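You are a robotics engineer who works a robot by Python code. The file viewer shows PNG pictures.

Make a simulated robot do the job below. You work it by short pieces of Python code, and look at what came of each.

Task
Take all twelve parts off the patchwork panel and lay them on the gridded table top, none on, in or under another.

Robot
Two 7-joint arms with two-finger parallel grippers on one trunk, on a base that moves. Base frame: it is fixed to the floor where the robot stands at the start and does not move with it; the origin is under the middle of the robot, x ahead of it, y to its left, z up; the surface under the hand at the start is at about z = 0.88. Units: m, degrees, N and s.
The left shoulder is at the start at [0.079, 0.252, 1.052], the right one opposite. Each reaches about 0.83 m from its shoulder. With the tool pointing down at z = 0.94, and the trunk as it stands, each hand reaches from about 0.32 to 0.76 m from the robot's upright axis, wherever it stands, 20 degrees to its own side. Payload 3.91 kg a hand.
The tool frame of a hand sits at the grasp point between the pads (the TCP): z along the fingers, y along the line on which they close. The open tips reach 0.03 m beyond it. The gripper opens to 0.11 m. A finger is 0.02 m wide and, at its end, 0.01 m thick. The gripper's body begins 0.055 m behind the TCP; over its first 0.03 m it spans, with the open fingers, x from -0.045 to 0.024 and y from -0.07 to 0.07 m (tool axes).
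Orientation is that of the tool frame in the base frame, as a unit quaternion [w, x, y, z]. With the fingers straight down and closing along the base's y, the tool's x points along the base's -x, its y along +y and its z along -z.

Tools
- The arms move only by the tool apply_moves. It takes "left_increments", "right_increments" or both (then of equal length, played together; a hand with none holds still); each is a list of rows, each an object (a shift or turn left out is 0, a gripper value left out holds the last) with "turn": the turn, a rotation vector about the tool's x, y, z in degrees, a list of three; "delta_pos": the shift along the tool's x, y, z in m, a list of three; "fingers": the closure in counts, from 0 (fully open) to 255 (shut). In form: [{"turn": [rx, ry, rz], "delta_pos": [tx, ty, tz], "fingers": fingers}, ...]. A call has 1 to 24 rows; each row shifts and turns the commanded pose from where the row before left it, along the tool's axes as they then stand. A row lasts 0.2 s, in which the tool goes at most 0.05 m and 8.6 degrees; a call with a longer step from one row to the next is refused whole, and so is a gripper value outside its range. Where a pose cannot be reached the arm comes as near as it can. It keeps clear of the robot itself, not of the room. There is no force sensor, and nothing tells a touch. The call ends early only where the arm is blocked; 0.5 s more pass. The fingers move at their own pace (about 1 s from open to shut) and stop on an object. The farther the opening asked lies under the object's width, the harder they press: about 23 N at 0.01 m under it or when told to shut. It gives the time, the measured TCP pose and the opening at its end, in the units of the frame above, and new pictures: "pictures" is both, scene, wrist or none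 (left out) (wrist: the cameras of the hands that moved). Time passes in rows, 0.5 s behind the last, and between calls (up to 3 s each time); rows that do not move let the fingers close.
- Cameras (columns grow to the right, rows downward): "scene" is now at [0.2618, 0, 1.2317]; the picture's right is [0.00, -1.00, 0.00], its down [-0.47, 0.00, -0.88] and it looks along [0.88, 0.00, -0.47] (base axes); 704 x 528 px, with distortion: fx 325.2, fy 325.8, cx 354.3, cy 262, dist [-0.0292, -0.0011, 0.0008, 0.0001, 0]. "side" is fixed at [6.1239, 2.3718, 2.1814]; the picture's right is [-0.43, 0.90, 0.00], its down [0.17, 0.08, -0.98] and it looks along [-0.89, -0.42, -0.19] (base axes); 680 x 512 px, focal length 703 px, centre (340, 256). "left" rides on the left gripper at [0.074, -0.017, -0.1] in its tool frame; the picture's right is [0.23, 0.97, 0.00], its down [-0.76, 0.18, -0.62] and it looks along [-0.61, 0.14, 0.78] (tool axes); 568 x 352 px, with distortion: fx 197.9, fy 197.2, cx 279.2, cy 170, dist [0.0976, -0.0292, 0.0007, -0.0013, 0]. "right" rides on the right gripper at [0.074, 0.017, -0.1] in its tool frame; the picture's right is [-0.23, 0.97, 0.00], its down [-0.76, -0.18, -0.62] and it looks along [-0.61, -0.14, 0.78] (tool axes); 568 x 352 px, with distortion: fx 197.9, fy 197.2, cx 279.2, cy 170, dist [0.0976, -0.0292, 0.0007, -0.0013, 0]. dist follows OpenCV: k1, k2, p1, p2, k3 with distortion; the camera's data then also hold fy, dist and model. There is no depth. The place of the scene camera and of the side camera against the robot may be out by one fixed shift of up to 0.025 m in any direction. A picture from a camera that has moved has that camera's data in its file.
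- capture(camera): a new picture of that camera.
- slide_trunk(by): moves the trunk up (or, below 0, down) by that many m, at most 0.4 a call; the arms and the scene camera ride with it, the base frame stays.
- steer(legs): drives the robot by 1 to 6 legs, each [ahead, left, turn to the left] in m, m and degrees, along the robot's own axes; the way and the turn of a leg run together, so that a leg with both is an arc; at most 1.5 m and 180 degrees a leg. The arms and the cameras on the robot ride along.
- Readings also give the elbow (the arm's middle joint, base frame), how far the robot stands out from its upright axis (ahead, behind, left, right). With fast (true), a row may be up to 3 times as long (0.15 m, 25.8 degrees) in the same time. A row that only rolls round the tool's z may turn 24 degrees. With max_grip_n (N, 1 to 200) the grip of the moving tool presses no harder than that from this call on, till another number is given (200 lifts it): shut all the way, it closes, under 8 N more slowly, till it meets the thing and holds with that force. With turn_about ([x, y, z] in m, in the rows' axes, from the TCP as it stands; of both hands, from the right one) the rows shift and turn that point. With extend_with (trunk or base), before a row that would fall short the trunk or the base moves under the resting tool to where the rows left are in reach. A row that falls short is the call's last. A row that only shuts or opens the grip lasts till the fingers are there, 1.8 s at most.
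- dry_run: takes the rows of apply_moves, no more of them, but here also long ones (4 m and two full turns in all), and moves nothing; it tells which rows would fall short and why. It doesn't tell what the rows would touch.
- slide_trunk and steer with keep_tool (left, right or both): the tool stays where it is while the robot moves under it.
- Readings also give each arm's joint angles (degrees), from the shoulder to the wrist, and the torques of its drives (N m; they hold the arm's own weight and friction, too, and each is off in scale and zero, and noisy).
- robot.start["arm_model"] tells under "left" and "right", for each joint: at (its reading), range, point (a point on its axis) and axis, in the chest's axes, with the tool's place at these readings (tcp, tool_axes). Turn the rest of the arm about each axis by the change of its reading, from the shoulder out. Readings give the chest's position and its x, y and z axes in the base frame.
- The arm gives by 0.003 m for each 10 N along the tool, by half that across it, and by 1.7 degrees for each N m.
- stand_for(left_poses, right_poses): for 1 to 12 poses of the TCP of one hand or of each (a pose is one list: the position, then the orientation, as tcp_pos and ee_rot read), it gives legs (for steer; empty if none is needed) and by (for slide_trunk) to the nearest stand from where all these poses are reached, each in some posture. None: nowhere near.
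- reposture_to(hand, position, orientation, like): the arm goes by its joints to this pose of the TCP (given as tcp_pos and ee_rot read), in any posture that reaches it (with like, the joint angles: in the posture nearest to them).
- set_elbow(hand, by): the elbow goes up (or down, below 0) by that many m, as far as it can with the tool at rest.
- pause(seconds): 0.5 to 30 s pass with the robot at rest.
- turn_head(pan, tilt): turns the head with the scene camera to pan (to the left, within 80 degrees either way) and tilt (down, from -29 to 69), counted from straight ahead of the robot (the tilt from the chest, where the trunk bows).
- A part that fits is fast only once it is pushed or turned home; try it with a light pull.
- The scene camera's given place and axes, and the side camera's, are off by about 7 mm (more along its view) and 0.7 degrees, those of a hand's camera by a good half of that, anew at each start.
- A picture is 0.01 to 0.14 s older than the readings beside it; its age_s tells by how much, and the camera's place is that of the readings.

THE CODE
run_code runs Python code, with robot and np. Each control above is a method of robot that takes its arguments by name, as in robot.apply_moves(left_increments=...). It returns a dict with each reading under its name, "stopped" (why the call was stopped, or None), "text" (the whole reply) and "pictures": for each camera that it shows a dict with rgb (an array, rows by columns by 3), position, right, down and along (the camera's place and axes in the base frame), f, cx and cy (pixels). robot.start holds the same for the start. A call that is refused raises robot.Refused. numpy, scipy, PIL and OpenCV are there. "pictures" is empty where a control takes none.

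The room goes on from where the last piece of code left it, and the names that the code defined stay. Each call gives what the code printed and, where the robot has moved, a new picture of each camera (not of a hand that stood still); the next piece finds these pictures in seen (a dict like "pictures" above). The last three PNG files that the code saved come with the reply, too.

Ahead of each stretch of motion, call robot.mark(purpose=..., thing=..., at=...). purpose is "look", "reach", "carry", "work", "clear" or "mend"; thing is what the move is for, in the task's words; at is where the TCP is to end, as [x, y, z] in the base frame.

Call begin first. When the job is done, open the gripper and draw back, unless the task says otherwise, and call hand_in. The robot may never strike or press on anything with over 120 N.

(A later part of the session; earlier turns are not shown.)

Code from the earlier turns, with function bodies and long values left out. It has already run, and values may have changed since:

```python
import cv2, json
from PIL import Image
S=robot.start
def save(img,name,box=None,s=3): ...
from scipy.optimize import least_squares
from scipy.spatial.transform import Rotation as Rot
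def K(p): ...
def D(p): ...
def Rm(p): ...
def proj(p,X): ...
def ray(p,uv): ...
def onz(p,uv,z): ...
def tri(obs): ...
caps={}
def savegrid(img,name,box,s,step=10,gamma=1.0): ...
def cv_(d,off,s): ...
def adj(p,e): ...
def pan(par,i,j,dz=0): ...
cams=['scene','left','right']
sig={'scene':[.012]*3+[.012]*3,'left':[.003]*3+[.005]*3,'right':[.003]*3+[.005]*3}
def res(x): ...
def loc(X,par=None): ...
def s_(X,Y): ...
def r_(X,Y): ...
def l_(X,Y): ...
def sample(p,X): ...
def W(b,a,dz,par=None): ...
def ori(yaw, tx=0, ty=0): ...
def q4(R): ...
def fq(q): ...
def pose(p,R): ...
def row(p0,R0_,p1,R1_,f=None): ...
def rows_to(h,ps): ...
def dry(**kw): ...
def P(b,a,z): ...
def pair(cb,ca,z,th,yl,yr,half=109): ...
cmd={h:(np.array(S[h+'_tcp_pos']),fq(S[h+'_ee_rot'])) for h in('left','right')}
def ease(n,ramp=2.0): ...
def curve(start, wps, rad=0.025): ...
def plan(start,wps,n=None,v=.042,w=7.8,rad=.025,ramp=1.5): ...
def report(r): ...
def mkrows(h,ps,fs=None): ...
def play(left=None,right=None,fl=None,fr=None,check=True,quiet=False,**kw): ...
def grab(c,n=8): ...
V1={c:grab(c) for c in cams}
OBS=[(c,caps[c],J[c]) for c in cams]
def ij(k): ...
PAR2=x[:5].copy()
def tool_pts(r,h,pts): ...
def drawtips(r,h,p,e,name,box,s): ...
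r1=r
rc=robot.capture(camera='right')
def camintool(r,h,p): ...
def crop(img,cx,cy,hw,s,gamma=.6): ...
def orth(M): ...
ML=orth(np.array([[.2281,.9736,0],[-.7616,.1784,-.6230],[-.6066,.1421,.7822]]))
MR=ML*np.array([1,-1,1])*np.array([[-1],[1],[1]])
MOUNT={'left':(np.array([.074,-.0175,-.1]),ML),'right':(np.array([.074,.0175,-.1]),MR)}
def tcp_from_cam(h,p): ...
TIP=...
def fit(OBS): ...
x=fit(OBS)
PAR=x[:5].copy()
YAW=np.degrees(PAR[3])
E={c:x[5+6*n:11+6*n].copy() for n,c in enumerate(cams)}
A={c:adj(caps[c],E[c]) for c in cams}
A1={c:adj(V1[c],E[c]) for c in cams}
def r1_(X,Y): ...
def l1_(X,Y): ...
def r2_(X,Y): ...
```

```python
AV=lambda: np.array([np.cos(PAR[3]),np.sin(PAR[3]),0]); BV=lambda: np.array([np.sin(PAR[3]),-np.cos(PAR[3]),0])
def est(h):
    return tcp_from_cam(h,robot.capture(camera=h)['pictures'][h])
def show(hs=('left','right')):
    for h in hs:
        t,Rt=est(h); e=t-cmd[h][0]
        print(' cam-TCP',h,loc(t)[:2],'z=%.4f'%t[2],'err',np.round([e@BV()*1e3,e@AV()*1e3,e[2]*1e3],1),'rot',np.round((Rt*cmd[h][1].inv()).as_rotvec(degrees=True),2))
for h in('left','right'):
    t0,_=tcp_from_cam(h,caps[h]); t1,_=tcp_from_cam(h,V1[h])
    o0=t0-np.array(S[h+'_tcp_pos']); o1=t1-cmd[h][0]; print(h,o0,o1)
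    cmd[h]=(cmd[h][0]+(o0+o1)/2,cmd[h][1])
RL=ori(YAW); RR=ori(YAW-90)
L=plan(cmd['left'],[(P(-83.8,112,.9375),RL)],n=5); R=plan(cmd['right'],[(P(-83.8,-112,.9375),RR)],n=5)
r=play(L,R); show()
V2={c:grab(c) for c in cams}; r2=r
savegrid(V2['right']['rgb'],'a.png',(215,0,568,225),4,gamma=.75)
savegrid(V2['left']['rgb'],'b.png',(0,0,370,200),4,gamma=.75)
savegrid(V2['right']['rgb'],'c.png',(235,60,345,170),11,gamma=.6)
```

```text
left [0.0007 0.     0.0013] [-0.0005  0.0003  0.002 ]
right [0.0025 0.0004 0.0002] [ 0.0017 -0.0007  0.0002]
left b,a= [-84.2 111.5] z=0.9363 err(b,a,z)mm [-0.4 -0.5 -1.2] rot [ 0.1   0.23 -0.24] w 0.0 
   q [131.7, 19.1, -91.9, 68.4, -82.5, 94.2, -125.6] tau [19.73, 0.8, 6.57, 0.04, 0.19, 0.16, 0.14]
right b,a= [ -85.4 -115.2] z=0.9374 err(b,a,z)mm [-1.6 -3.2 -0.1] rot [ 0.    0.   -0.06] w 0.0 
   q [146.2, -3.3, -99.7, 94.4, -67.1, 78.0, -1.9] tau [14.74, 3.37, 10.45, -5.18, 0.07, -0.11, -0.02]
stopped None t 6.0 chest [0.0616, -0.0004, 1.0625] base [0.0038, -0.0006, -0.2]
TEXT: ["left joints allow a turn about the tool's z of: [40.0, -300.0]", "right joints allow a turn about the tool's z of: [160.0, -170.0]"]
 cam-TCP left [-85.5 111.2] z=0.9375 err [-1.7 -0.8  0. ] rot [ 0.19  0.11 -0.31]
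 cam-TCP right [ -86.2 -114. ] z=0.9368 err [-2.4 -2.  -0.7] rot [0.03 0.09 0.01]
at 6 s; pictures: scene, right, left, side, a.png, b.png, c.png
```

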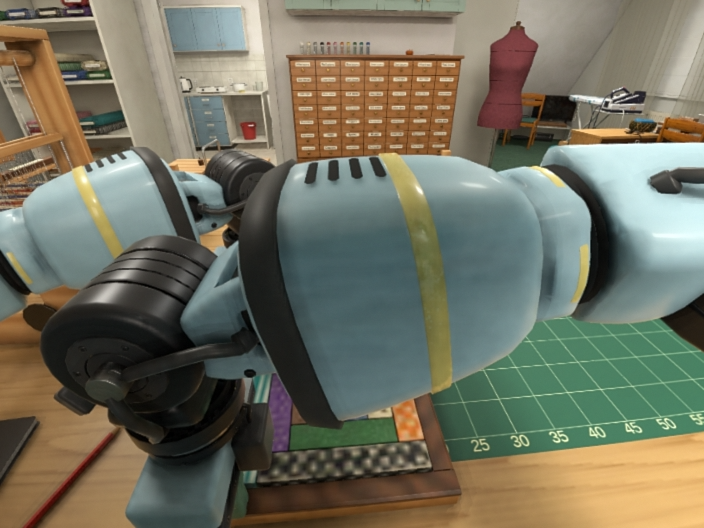

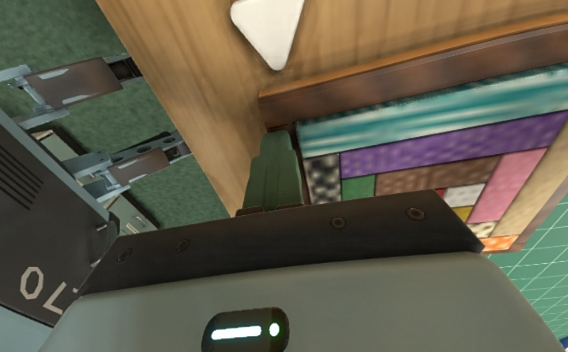

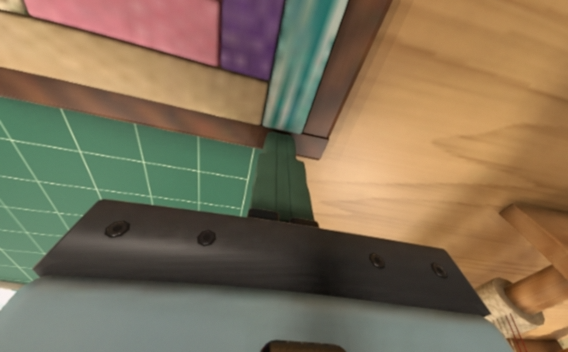

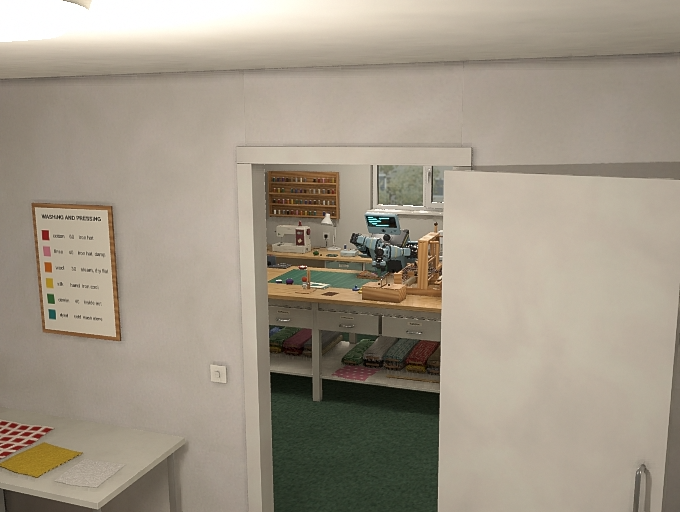

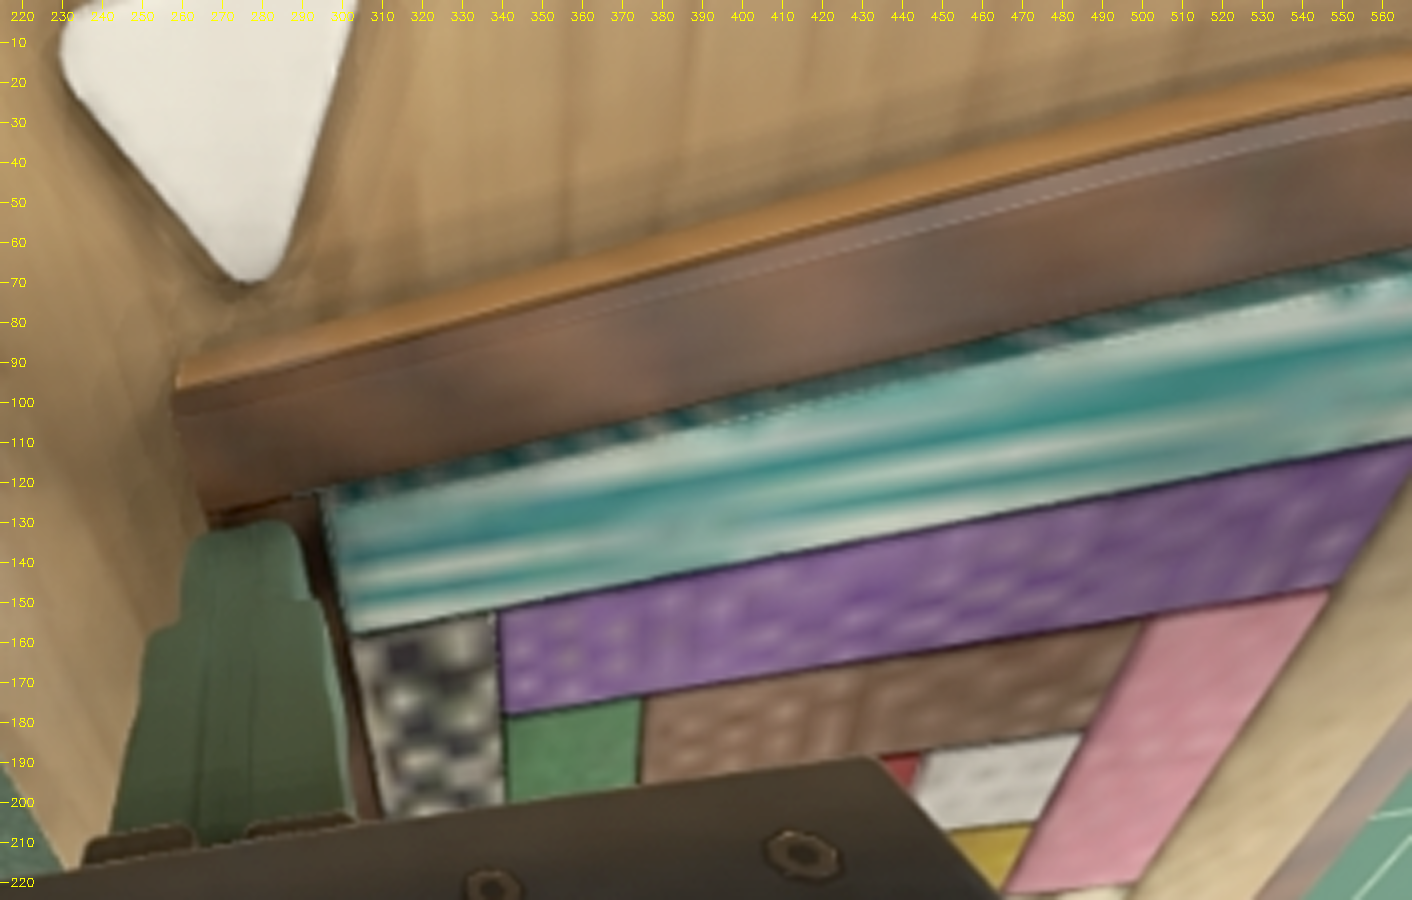

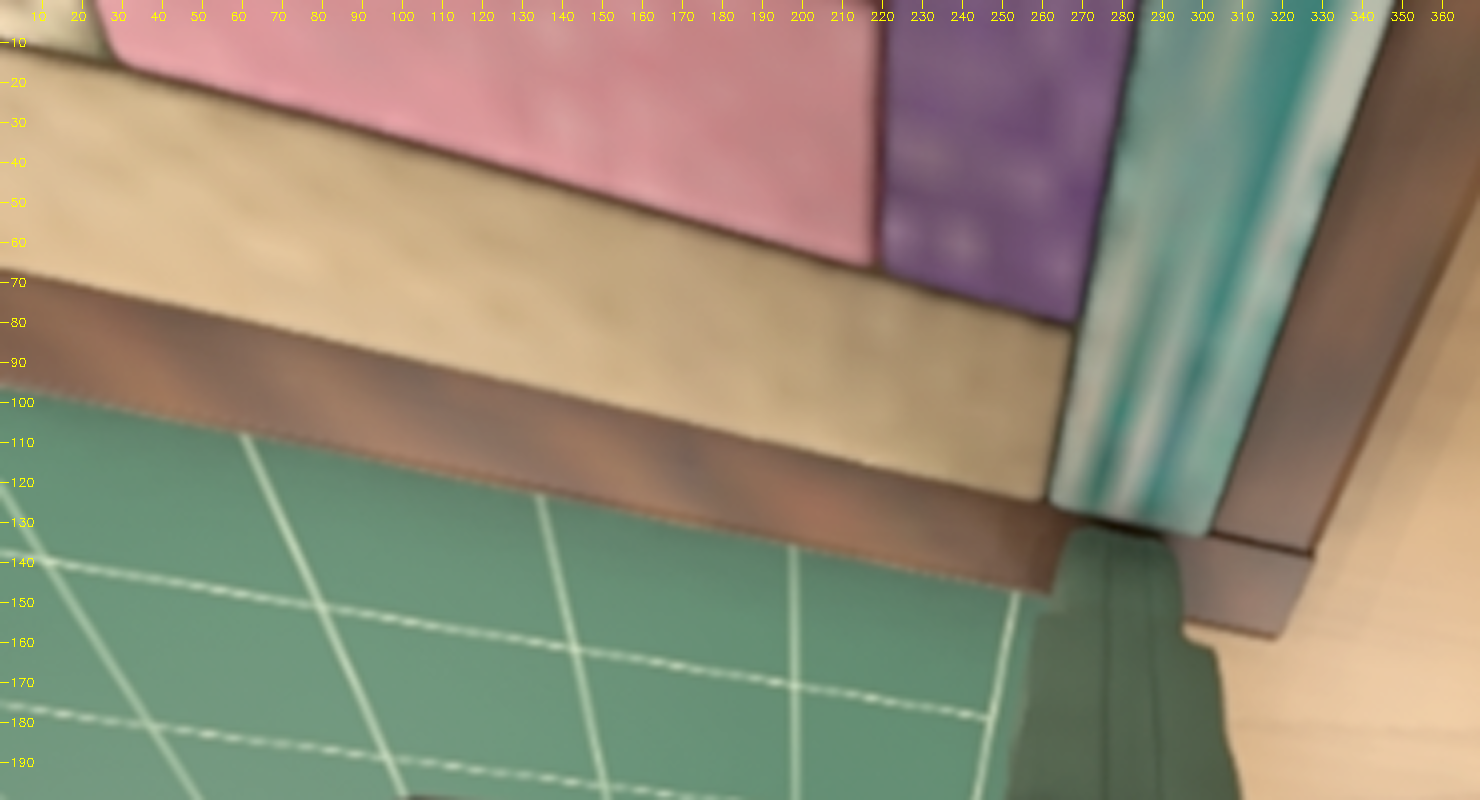

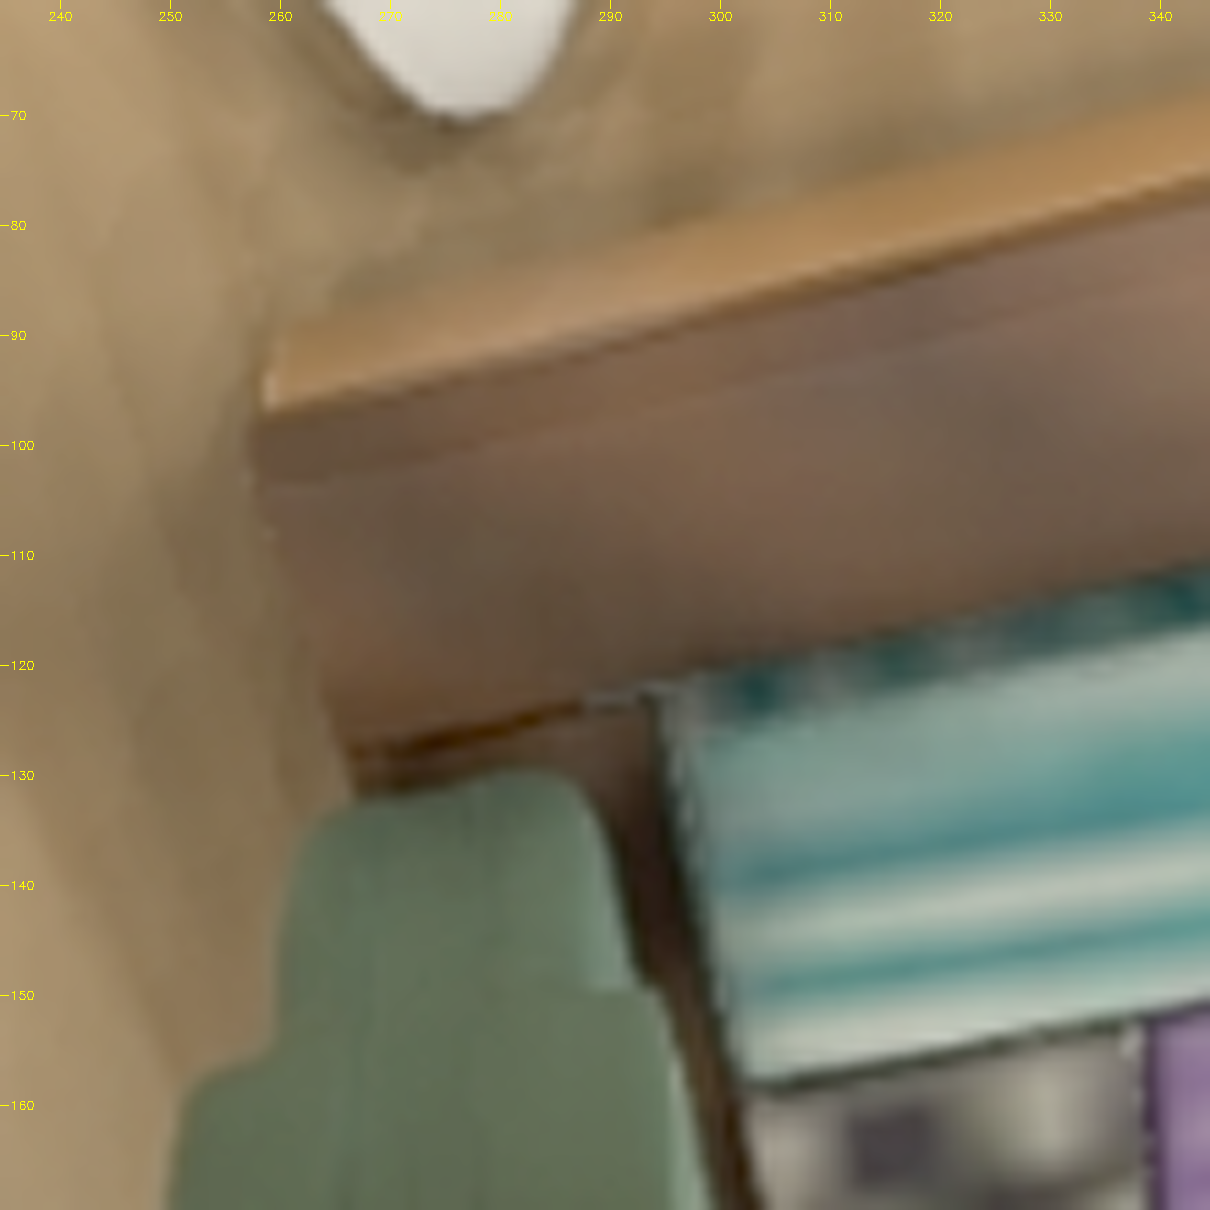

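```python
OBS.append(('right',V2['right'],cv_({(0,0):(334,507),(1,0):(352,637),(1,1):(499,609),(2,1):(505,717),(2,2):(643,695),(2,5):(1146,620),(2,6):(1333,587),(3,4):(923,753),(3,5):(1086,731),(4,5):(1034,826),(5,5):(1001,893)},(215,0),4)))
OBS.append(('left',V2['left'],cv_({(5,6):(118,66),(2,6):(878,270),(1,6):(1075,326),(1,7):(1046,502),(0,7):(1208,536)},(0,0),4)))
x=fit(OBS); PAR=x[:5].copy(); YAW=np.degrees(PAR[3]); E={c:x[5+6*n:11+6*n].copy() for n,c in enumerate(cams)}
print('u',PAR[4]*1e3)
A={c:adj(caps[c],E[c]) for c in cams}; A1={c:adj(V1[c],E[c]) for c in cams}; A2={c:adj(V2[c],E[c]) for c in cams}
def r3_(X,Y): return np.array([215,0])+np.array([X,Y])/4-.5
for dz in(-.003,-.004,-.005,-.006,-.007,-.008):
    z=PAR[2]+dz
    f=lambda p,uv,k: loc(onz(p,[uv],z)[0])[k]
    print(dz,'left rim inner b:',f(A2['right'],r3_(600,425),0),f(A2['right'],r3_(1000,333),0),f(A1['right'],r1_(600,329),0),'seam NL b',f(A['scene'],s_(165,960),0),f(A['right'],r_(1192,165),0),f(A['left'],l_(1192,320),0),f(A1['right'],r2_(400,535),0),
      '| seam FL a',f(A2['left'],l1_(1260,544),1),f(A1['left'],l1_(1248,402),1),f(A['scene'],s_(305,144),1),f(A['right'],r_(940,947),1),'near rim inner a',f(A['scene'],s_(260,895),1))
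show()
```

```text
[0.5163 0.0258 0.9088 0.0912 0.0279] 5.228195415621655 142.53901687853227 314 [0.0095 0.0005]
[[ 0.0057 -0.0159 -0.0024 -0.0026 -0.0092 -0.0009]
 [-0.0006 -0.0039  0.0057 -0.0024 -0.0126  0.0048]
 [ 0.0011 -0.0009 -0.001  -0.0026 -0.0023  0.006 ]]
sd [0.0003 0.0002 0.0004 0.0012 0.    ]
[[ 0.  -0.  -0.  -0.  -0.1 -0. ]
 [-0.2  0.1  0.1  0.1  0.1  0.5]
 [ 0.2  0.1  0.  -0.2  0.4 -0.5]
 [-0.3 -0.2 -0.3  0.1 -0.1  0.2]
 [-0.1 -0.2  0.1 -0.2 -0.2  0.1]
 [-0.3 -0.1  0.  -0.4  0.5  0.9]
 [-0.6  0.2  0.   0.1  0.9  0.5]]
[ 0.2 -0.3  0.2 -0.4  0.7  0.1 -0.   0.5  0.6 -0.2  0.1  0.   0.1  0.5
 -0.2 -0.1]
u 27.924757723150375
-0.003 left rim inner b: -100.4 -100.5 -98.8 seam NL b -97.9 -97.5 -99.3 -99.0 | seam FL a 97.9 98.1 96.0 96.0 near rim inner a -100.4
-0.004 left rim inner b: -99.9 -100.1 -98.4 seam NL b -98.2 -98.5 -99.3 -98.7 | seam FL a 98.4 98.4 97.0 97.0 near rim inner a -99.9
-0.005 left rim inner b: -99.4 -99.6 -98.1 seam NL b -98.6 -99.4 -99.3 -98.4 | seam FL a 98.9 98.7 98.1 98.1 near rim inner a -99.5
-0.006 left rim inner b: -99.0 -99.1 -97.8 seam NL b -98.9 -100.4 -99.3 -98.1 | seam FL a 99.4 99.0 99.1 99.1 near rim inner a -99.0
-0.007 left rim inner b: -98.5 -98.7 -97.4 seam NL b -99.2 -101.3 -99.3 -97.7 | seam FL a 99.8 99.3 100.2 100.2 near rim inner a -98.5
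-0.008 left rim inner b: -98.1 -98.2 -97.1 seam NL b -99.5 -102.3 -99.2 -97.4 | seam FL a 100.3 99.6 101.2 101.3 near rim inner a -98.1
 cam-TCP left [-85.2 111.3] z=0.9375 err [-1.7 -0.8  0. ] rot [ 0.19  0.11 -0.31]
 cam-TCP right [ -86.1 -113.9] z=0.9368 err [-2.4 -2.  -0.7] rot [0.03 0.09 0.01]
at 6 s; pictures: none, as the robot has not moved
```

```python
RL=ori(YAW); RR=ori(YAW-90)
L=[(P(-82.7,111,.9338),RL),(P(-82.7,107.5,.9338),RL),(P(-82.7,104.8,.9338),RL)]
R=[(P(-82.2,-110.5,.9342),RR),(P(-82.2,-106.5,.9342),RR),(P(-82.2,-103.5,.9342),RR)]
r=play(L,R); show()
V3={c:grab(c,4) for c in ('left','right')}
Image.fromarray(np.hstack([crop(V3['left']['rgb'],280,135,45,8),crop(V3['right']['rgb'],285,135,45,8)])).save('a.png')
```

```text
left b,a= [-84.7 106.4] z=0.9370 err(b,a,z)mm [-2.   1.6  3.2] rot [-0.21 -0.47  0.5 ] w 0.0 
   q [132.4, 20.1, -93.0, 71.1, -82.0, 92.8, -123.4] tau [14.03, -1.13, 4.06, 2.34, 1.82, 1.84, 0.12]
right b,a= [ -83.5 -107. ] z=0.9362 err(b,a,z)mm [-1.3 -3.5  2. ] rot [0.15 0.33 0.04] w 0.0 
   q [145.6, -2.9, -99.8, 93.2, -67.0, 78.4, -3.4] tau [14.25, 5.75, 6.14, -7.03, -1.74, 0.48, -0.02]
stopped None t 6.9 chest [0.0613, -0.0005, 1.0626] base [0.0039, -0.0006, -0.2]
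TEXT: ["left joints allow a turn about the tool's z of: [40.0, -300.0]", "right joints allow a turn about the tool's z of: [170.0, -170.0]"]
 cam-TCP left [-84.5 106.8] z=0.9359 err [-1.8  2.   2.1] rot [-0.03 -0.49  0.41]
 cam-TCP right [ -83.5 -106.3] z=0.9357 err [-1.3 -2.8  1.5] rot [0.11 0.47 0.01]
at 7 s; pictures: scene, right, left, side, a.png
```

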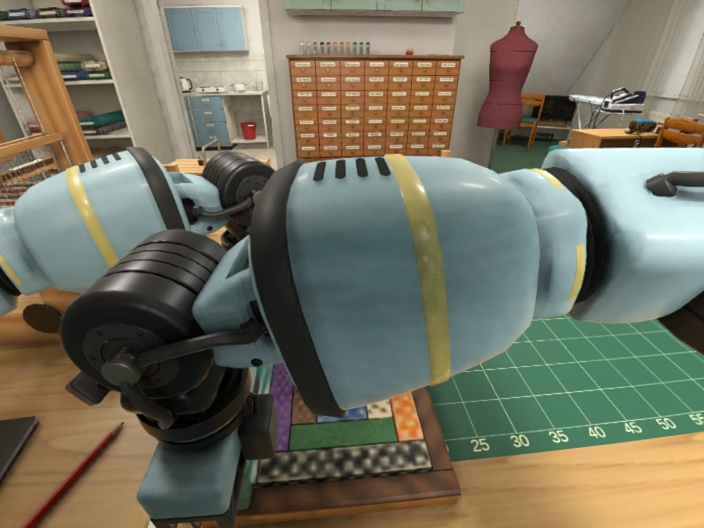

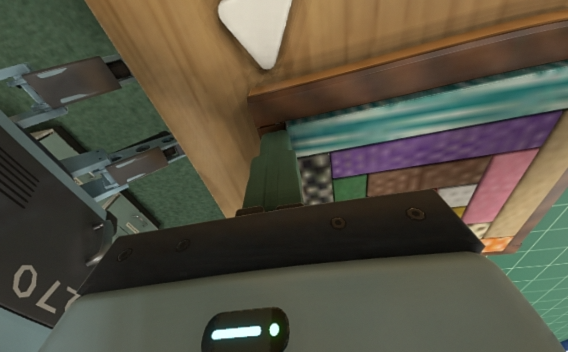

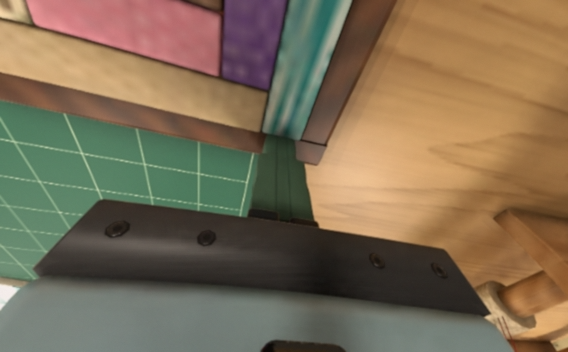

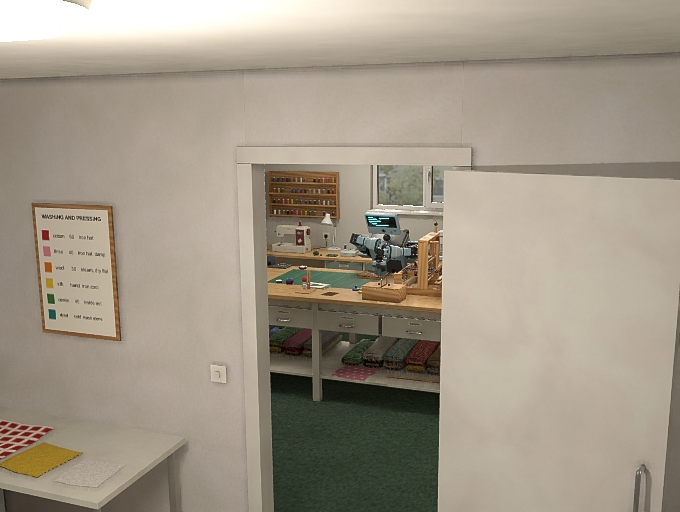

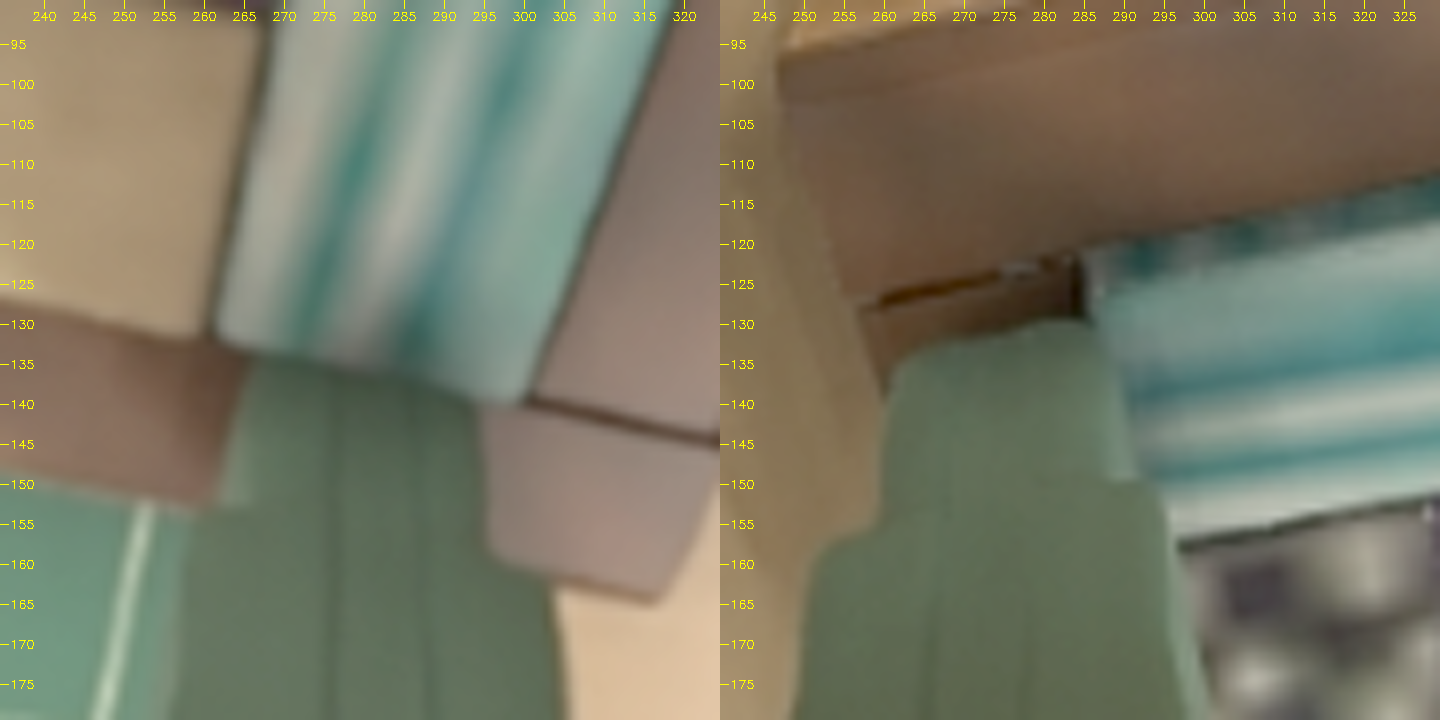

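```python
def fk(h,q,r):
    m=S['arm_model'][h]; pts=np.array(m['point'],float); ax=np.array(m['axis'],float); ax/=np.linalg.norm(ax,axis=1,keepdims=True); t=np.array(m['tcp'],float); Ax=np.array(m['tool_axes'],float)
    for i in range(7):
        Rr=Rot.from_rotvec(ax[i]*np.radians(q[i]-m['at'][i])); o=pts[i].copy()
        pts[i+1:]=Rr.apply(pts[i+1:]-o)+o if i<6 else pts[i+1:]
        if i<6: ax[i+1:]=Rr.apply(ax[i+1:])
        t=Rr.apply(t-o)+o; Ax=Rr.apply(Ax)
    C=np.array(r['chest axes']); c=np.array(r['chest position'])
    return pts@C+c,ax@C,t@C+c,Ax@C
def force(h,r,r0):
    pts,ax,t,Ax=fk(h,r[h+'_joint angles'],r); tip=t+.028*Ax[2]
    Jv=np.cross(ax,tip-pts); dt=np.array(r[h+'_joint torques'])-np.array(r0[h+'_joint torques'])
    w=1/np.array([1,1,.7,.7,.15,.15,.15])
    F=np.linalg.lstsq(Jv*w[:,None],-dt*w,rcond=None)[0]
    return np.round([F@BV(),F@AV(),F[2]],1),np.round(dt+Jv@F,2)
r3=r
for h in('left','right'): print(h,force(h,r3,r2),fk(h,r3[h+'_joint angles'],r3)[2],r3[h+'_tcp_pos'])
```

```text
left (array([ 2. , 10.5,  7.2]), array([-0.29, -0.9 ,  0.25, -0.23, -0.03,  0.04, -0.02])) [0.6145 0.118  0.9353] [0.6145, 0.1199, 0.937]
right (array([-3.3, -8.4,  6.9]), array([ 0.51, -0.07, -0.31, -0.14,  0.02, -0.01, -0.  ])) [0.4017 0.0986 0.9357] [0.4021, 0.0992, 0.9362]
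at 7 s; pictures: none, as the robot has not moved
```

```python
robot.mark(purpose="carry",thing="teal strip",at=[float(v) for v in P(131,158,.91)])
L=[(P(-82.7,104.3,z),RL) for z in(.936,.940,.947,.954,.958)]
R=[(P(-82.2,-103.0,z),RR) for z in(.936,.940,.947,.954,.958)]
r=play(L,R); show()
for h in('left','right'): print(h,force(h,r,r2))
V4={c:grab(c,4) for c in ('left','right')}
savegrid(V4['right']['rgb'],'a.png',(215,0,568,225),4,gamma=.75)
savegrid(V4['left']['rgb'],'b.png',(0,0,420,200),3.5,gamma=.75)
```

```text
left b,a= [-84.1 105.7] z=0.9547 err(b,a,z)mm [-1.4  1.4 -3.3] rot [ 0.25 -0.45  0.5 ] w 0.0 
   q [134.0, 19.7, -92.2, 70.1, -81.1, 94.9, -123.8] tau [18.96, -1.81, 6.48, 1.47, 1.6, 1.24, 0.13]
right b,a= [ -83.6 -107. ] z=0.9550 err(b,a,z)mm [-1.4 -4.  -3. ] rot [-0.11  0.72  0.04] w 0.0 
   q [146.9, -2.7, -98.1, 92.1, -65.3, 80.7, -4.3] tau [16.75, 5.63, 9.24, -9.14, -2.24, -0.17, 0.02]
stopped None t 8.3 chest [0.0617, -0.0004, 1.0625] base [0.0038, -0.0006, -0.2]
TEXT: ["left joints allow a turn about the tool's z of: [40.0, -300.0]", "right joints allow a turn about the tool's z of: [190.0, -170.0]"]
 cam-TCP left [-83.9 106.2] z=0.9558 err [-1.2  1.9 -2.2] rot [ 0.15 -0.48  0.38]
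 cam-TCP right [ -83.2 -107.4] z=0.9551 err [-1.  -4.4 -2.9] rot [0.05 0.74 0.26]
left (array([ 0.2,  8.2, -0.2]), array([ 0.12, -1.3 , -0.12, -0.44, -0.03,  0.04, -0.01]))
right (array([ -0.4, -10.7,  -1. ]), array([ 0.33, -1.18, -0.08, -0.43, -0.  ,  0.03,  0.04]))
at 8 s; pictures: scene, right, left, side, a.png, b.png
```

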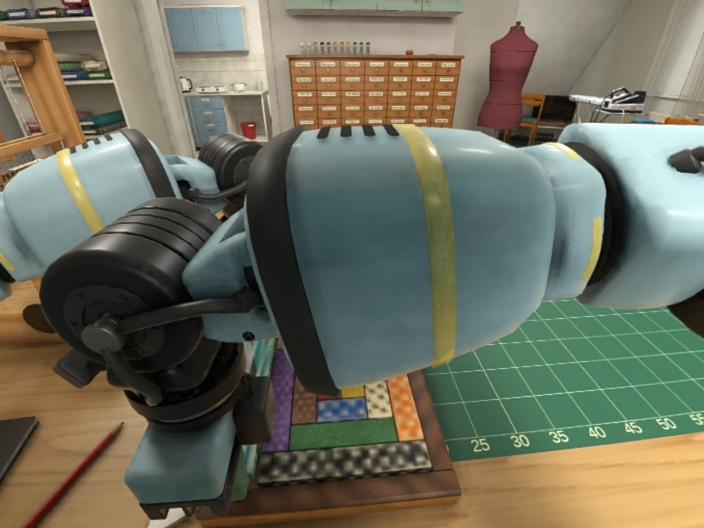

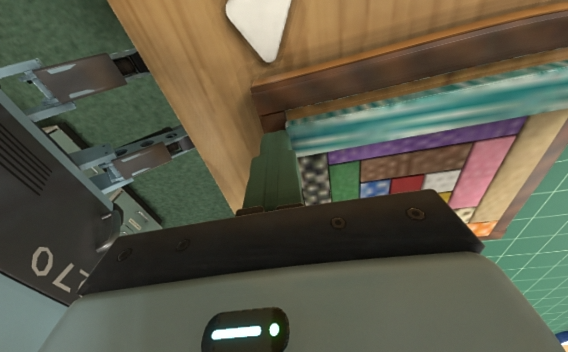

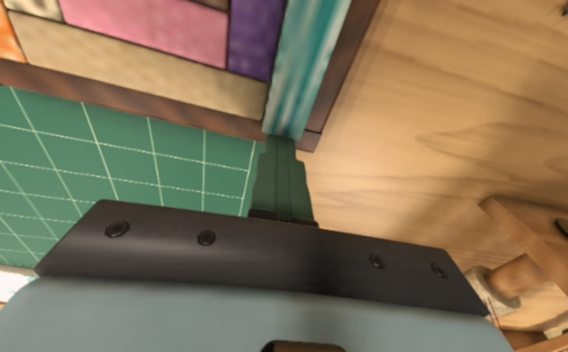

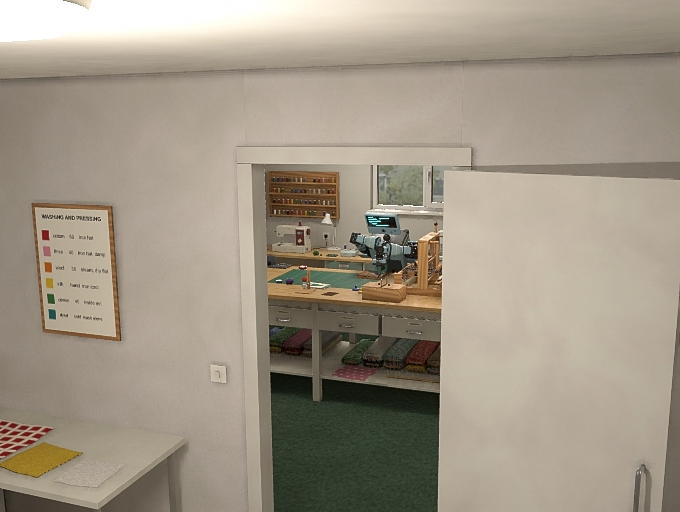

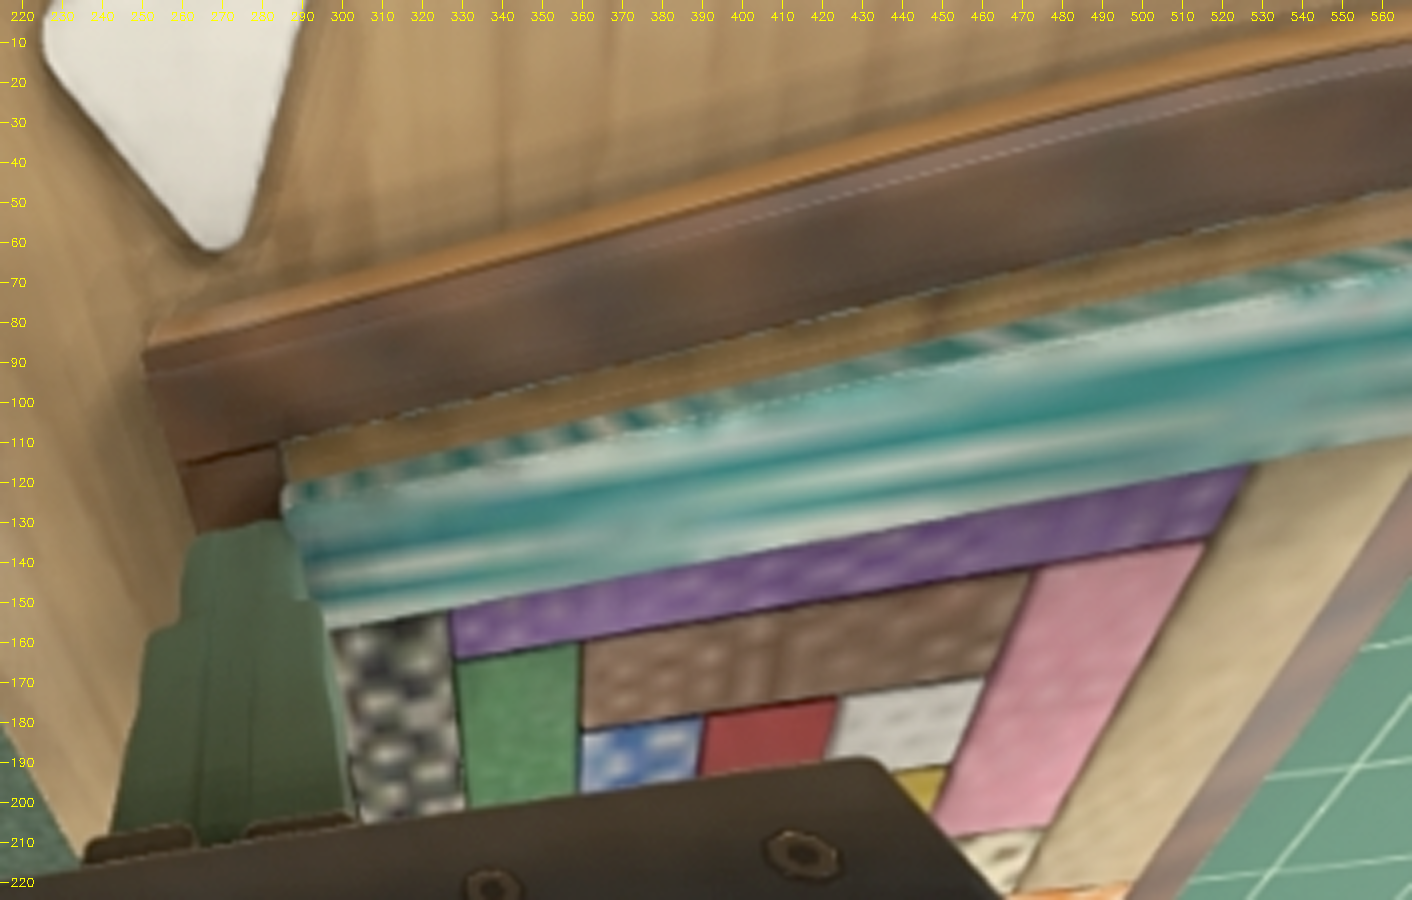

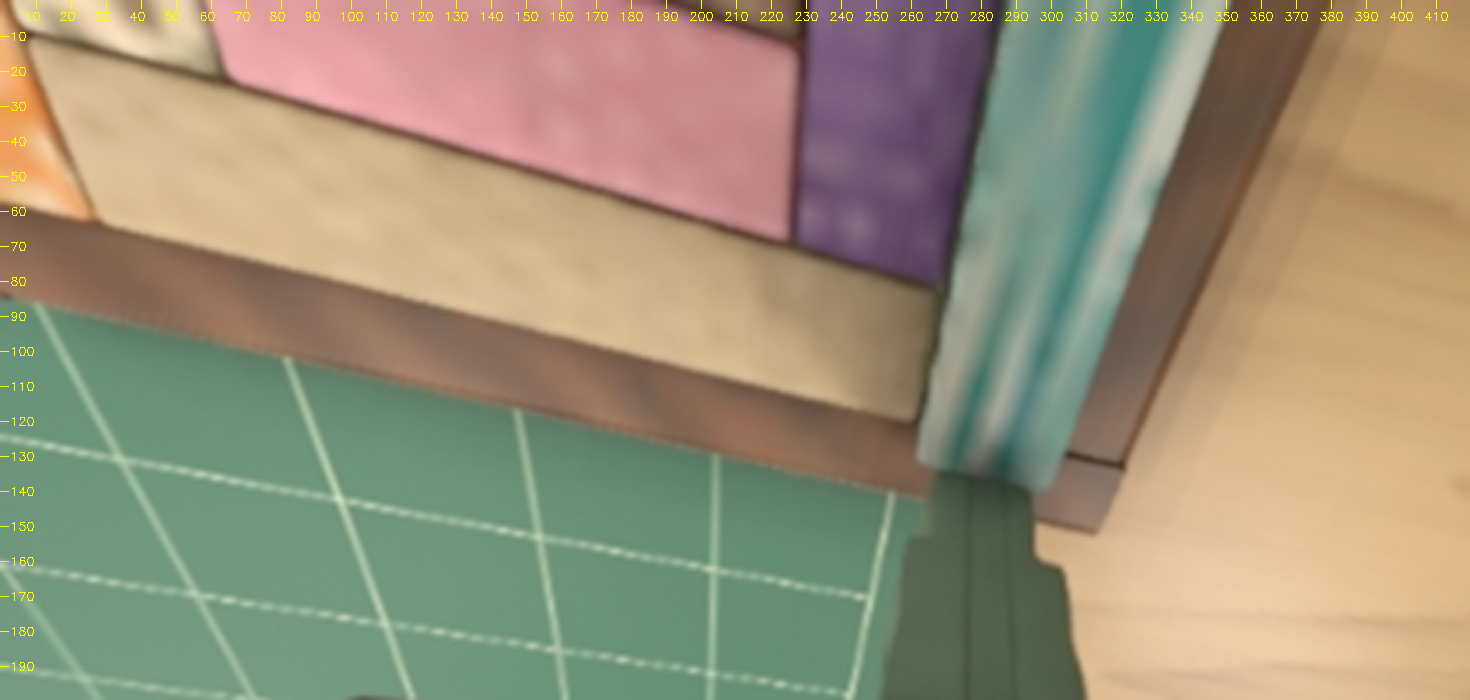

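```python
A4={c:adj(V4[c],E[c]) for c in V4}
G1=[(1018,590),(855,556),(674,519),(470,478),(243,431)];G2=[(990,717),(796,685),(577,650),(322,606),(47,563)];GS=[(484,35),(627,26),(765,18),(904,9),(1040,3)]
GL=[(1018,1102),(875,1089),(730,1072),(580,1060),(427,1046)]
for i in range(5):
    X,e=tri([(A1['left'],l1_(*G1[i])),(A2['left'],l1_(*G2[i]))]); X2,e2=tri([(A1['left'],l1_(*G1[i])),(A2['left'],l1_(*G2[i])),(A['scene'],s_(*GS[i])),(A['left'],l_(*GL[i]))])
    print(np.round(X[2],4),loc(X),'|',np.round(X2[2],4),loc(X2),e2)
# strip thickness from its side band
tR,_=est('right')
for top,bot in[((600,441),(595,418)),((1000,352),(996,327))]:
    for zt in(.928,):
        T=onz(A4['right'],[r3_(*top)],zt)[0]; print('top',loc(T))
        for th in(.006,.008,.010,.012): print(th,loc(onz(A4['right'],[r3_(*bot)],zt-th)[0]))
```

```text
0.8748 [-67.8 176.3 -34. ] | 0.8772 [-67.7 174.3 -31.6] [array([ 0.2, -0.3]), array([-0.4,  0. ]), array([ 0.3, -0.7]), array([ 0.3, -0.3])]
0.8761 [-20.7 175.1 -32.7] | 0.8764 [-20.4 175.1 -32.4] [array([-0.1,  0.1]), array([-0.6,  0. ]), array([-0. , -0.4]), array([ 0.3, -0.3])]
0.8767 [ 26.2 174.8 -32.2] | 0.8757 [ 26.6 175.4 -33.2] [array([0.2, 0.1]), array([-0.2, -0.4]), array([ 0.1, -0. ]), array([0.1, 0.1])]
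0.8751 [ 75.1 175.7 -33.8] | 0.8765 [ 73.7 174.7 -32.3] [array([ 0.1, -0.2]), array([0.5, 0.5]), array([-0.2,  0.2]), array([-0.3,  0.1])]
0.8771 [120.9 174.4 -31.7] | 0.8768 [120.3 174.2 -32. ] [array([ 0.9, -0.1]), array([ 1. , -0.2]), array([-0.6, -0.1]), array([-0.9,  0.2])]
top [-97.3 -46.7  19.2]
0.006 [-98.6 -45.8  13.2]
0.008 [-97.7 -45.2  11.2]
0.01 [-96.8 -44.5   9.2]
0.012 [-96.  -43.9   7.2]
top [-97.8   7.4  19.2]
0.006 [-99.1  10.1  13.2]
0.008 [-98.2  11.6  11.2]
0.01 [-97.3  13.1   9.2]
0.012 [-96.4  14.5   7.2]
at 8 s; pictures: none, as the robot has not moved
```

```python
ZM=.8765
L=[];R=[]
es=ease(17,2.5)
zs=list(.958+.007*np.sin(np.pi*es)**.7*(es<.999)); zs[-1]=.954; zs[-2]=.959
ss=list(es)+[1]*5; zs+= [.944,.932,.921,.915,.9122]
for i,(s,z) in enumerate(zip(ss,zs)):
    th=90*s; half=103.65-.65*min(1,(i+1)/2); d=np.array([-np.sin(np.radians(th)),np.cos(np.radians(th))])
    lp=np.array([-82.5,.65+half])*(1-s)+np.array([-77,156])*s; c=lp-half*d
    l,r_2=pair(c[0],c[1],float(np.nan_to_num(z,nan=.958)),th,0,-90,half); L.append(l);R.append(r_2)
print(np.round(zs,3))
r=play(L,R); show()
V5={c:grab(c,4) for c in cams}
save(V5['left']['rgb'],'a.png',None,2.2);save(V5['right']['rgb'],'b.png',None,2.2)
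```

```text
[0.959 0.96  0.961 0.963 0.964 0.964 0.965 0.965 0.965 0.965 0.964 0.964
 0.963 0.961 0.96  0.959 0.954 0.944 0.932 0.921 0.915 0.912]
left b,a= [-81.2 156.5] z=0.9133 err(b,a,z)mm [-4.2  0.5  1.1] rot [0.56 0.11 0.36] w 0.0 
   q [130.6, 11.4, -98.1, 50.7, -80.3, 90.4, -45.9] tau [17.32, -4.04, 5.64, 2.02, 1.31, -1.04, 0.29]
right b,a= [132.4 154.7] z=0.9157 err(b,a,z)mm [ 3.4 -1.3  3.5] rot [-0.45 -0.25 -0.41] w 0.0 
   q [129.3, 2.2, -96.7, 35.9, -81.4, 91.7, -151.4] tau [17.37, -2.64, 7.35, 1.71, 1.98, -0.71, 0.02]
stopped None t 13.2 chest [0.0598, -0.0004, 1.0678] base [0.0038, -0.0006, -0.2]
TEXT: ["left joints allow a turn about the tool's z of: [120.0, -220.0]", "right joints allow a turn about the tool's z of: [320.0, -20.0]"]
 cam-TCP left [-81.7 155.8] z=0.9135 err [-4.7 -0.2  1.3] rot [ 0.67 -0.06  0.13]
 cam-TCP right [133.2 156.4] z=0.9151 err [4.2 0.4 2.9] rot [-0.34 -0.19 -0.3 ]
at 13 s; pictures: scene, right, left, side, a.png, b.png
```

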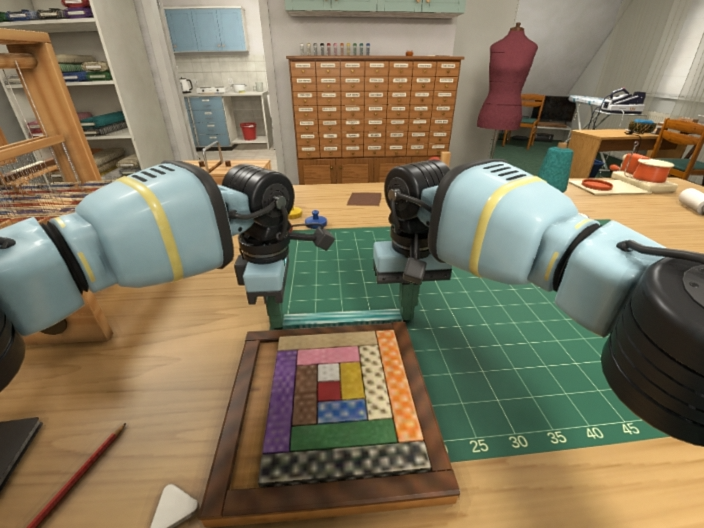

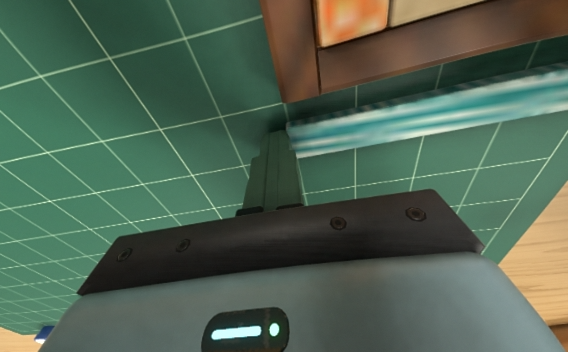

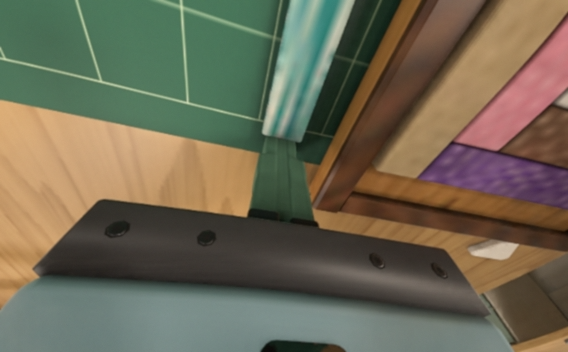

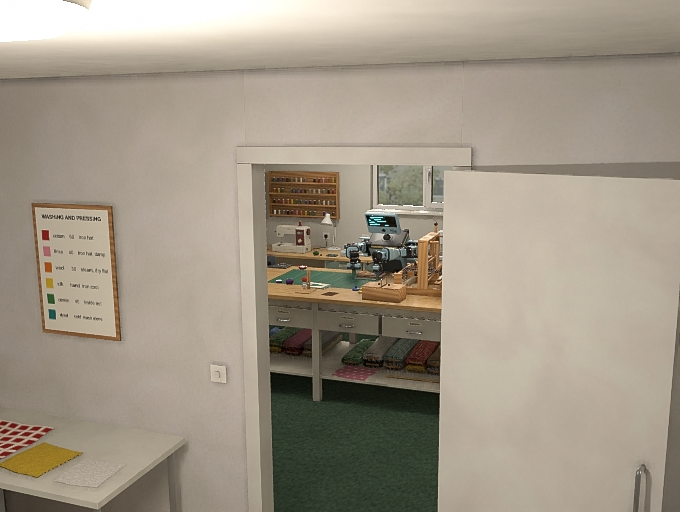

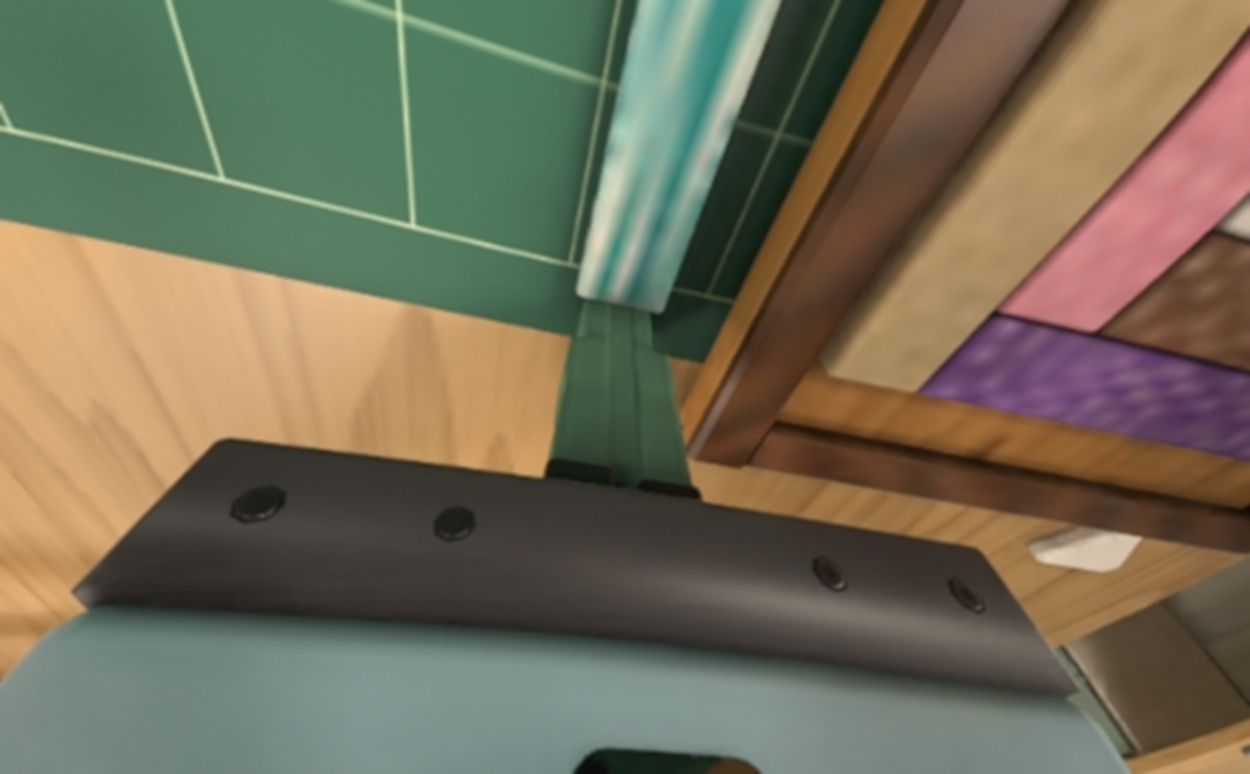

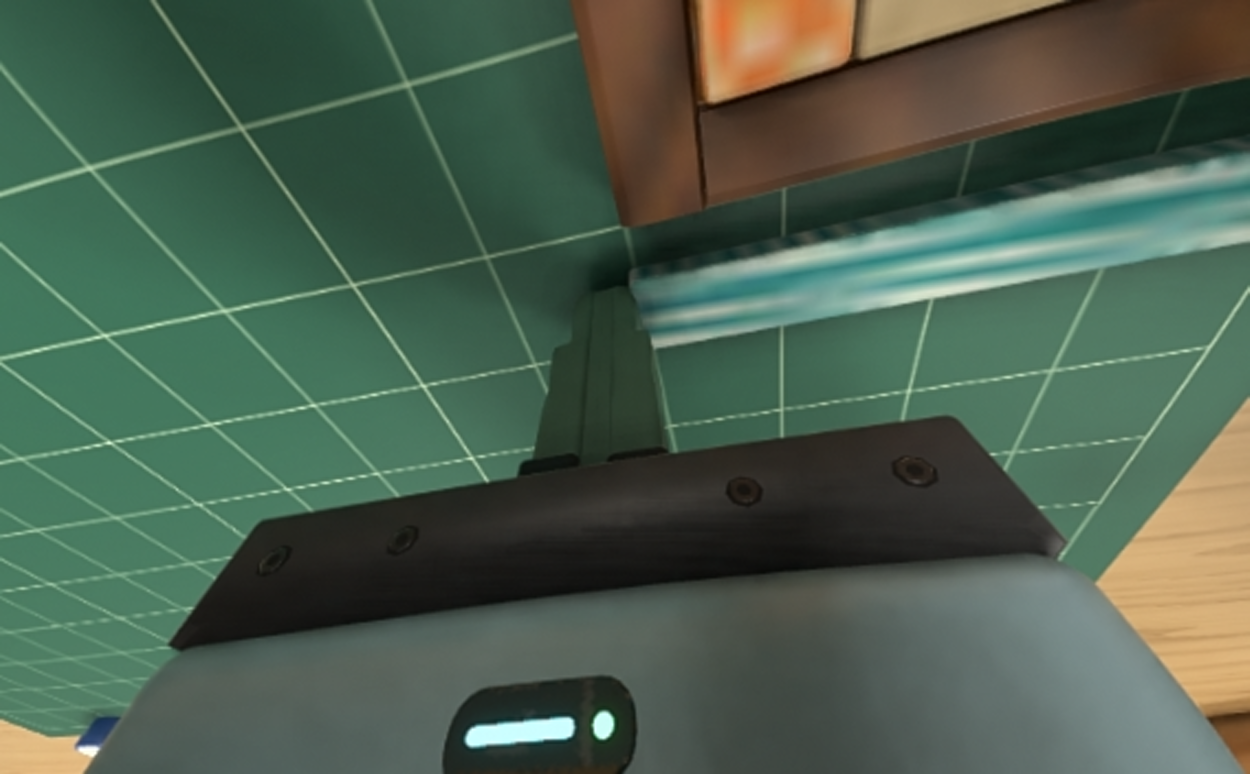

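```python
A5={c:adj(V5[c],E[c]) for c in V5}
savegrid(V5['left']['rgb'],'a.png',(300,120,480,240),8,gamma=.65)
savegrid(V5['scene']['rgb'],'b.png',(190,290,470,528),5,gamma=.7)
RL=ori(YAW+90); RR=ori(YAW)
L=[(P(-88,156,.97),RL),(P(-84,-84,.97),RL),(P(-80,-84,.932),RL),(P(-80,-84,.96),RL),(P(138,-60,.96),RL),(P(138,-60,.91),RL),(P(130,-60,.96),RL),(P(84,112,.96),RL),(P(84,112,.936),RL),(P(84,82,.936),RL)]
R=[(P(138,156,.97),RR),(P(112,-84,.97),RR),(P(108,-84,.935),RR),(P(108,-84,.96),RR),(P(326,-60,.96),RR),(P(326,-60,.91),RR),(P(334,-60,.96),RR),(P(200,-84,.96),RR),(P(84,-84,.96),RR),(P(84,-84,.936),RR)]
print(dry(left=L,right=R))
L2=L[:7]+[(p,ori(YAW+45)) for p,_ in L[7:]]; print(dry(left=L2,right=R))
L2=L[:7]+[(p,ori(YAW)) for p,_ in L[7:]]; print(dry(left=L2,right=R))
```

```text
left hand would fall short: row 8, 9 (row 8: the arm would meet the robot's body; short by 0.022 m and 0.0 degrees; the last pose is in reach with the trunk moved by -0.1 m; with extend_with the robot looks for a place from which the rows are in reach)
left hand would fall short: row 8, 9 (row 8: the arm would meet the robot's body; short by 0.023 m and 6.0 degrees; the last pose is in reach with the trunk moved by -0.15 m; with extend_with the robot looks for a place from which the rows are in reach)
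left hand would fall short: row 8, 9 (row 8: the arm would meet the robot's body; short by 0.022 m and 11.0 degrees; the last pose is in reach with the trunk moved by -0.15 m; with extend_with the robot looks for a place from which the rows are in reach)
at 13 s; pictures: scene, side, a.png, b.png
```

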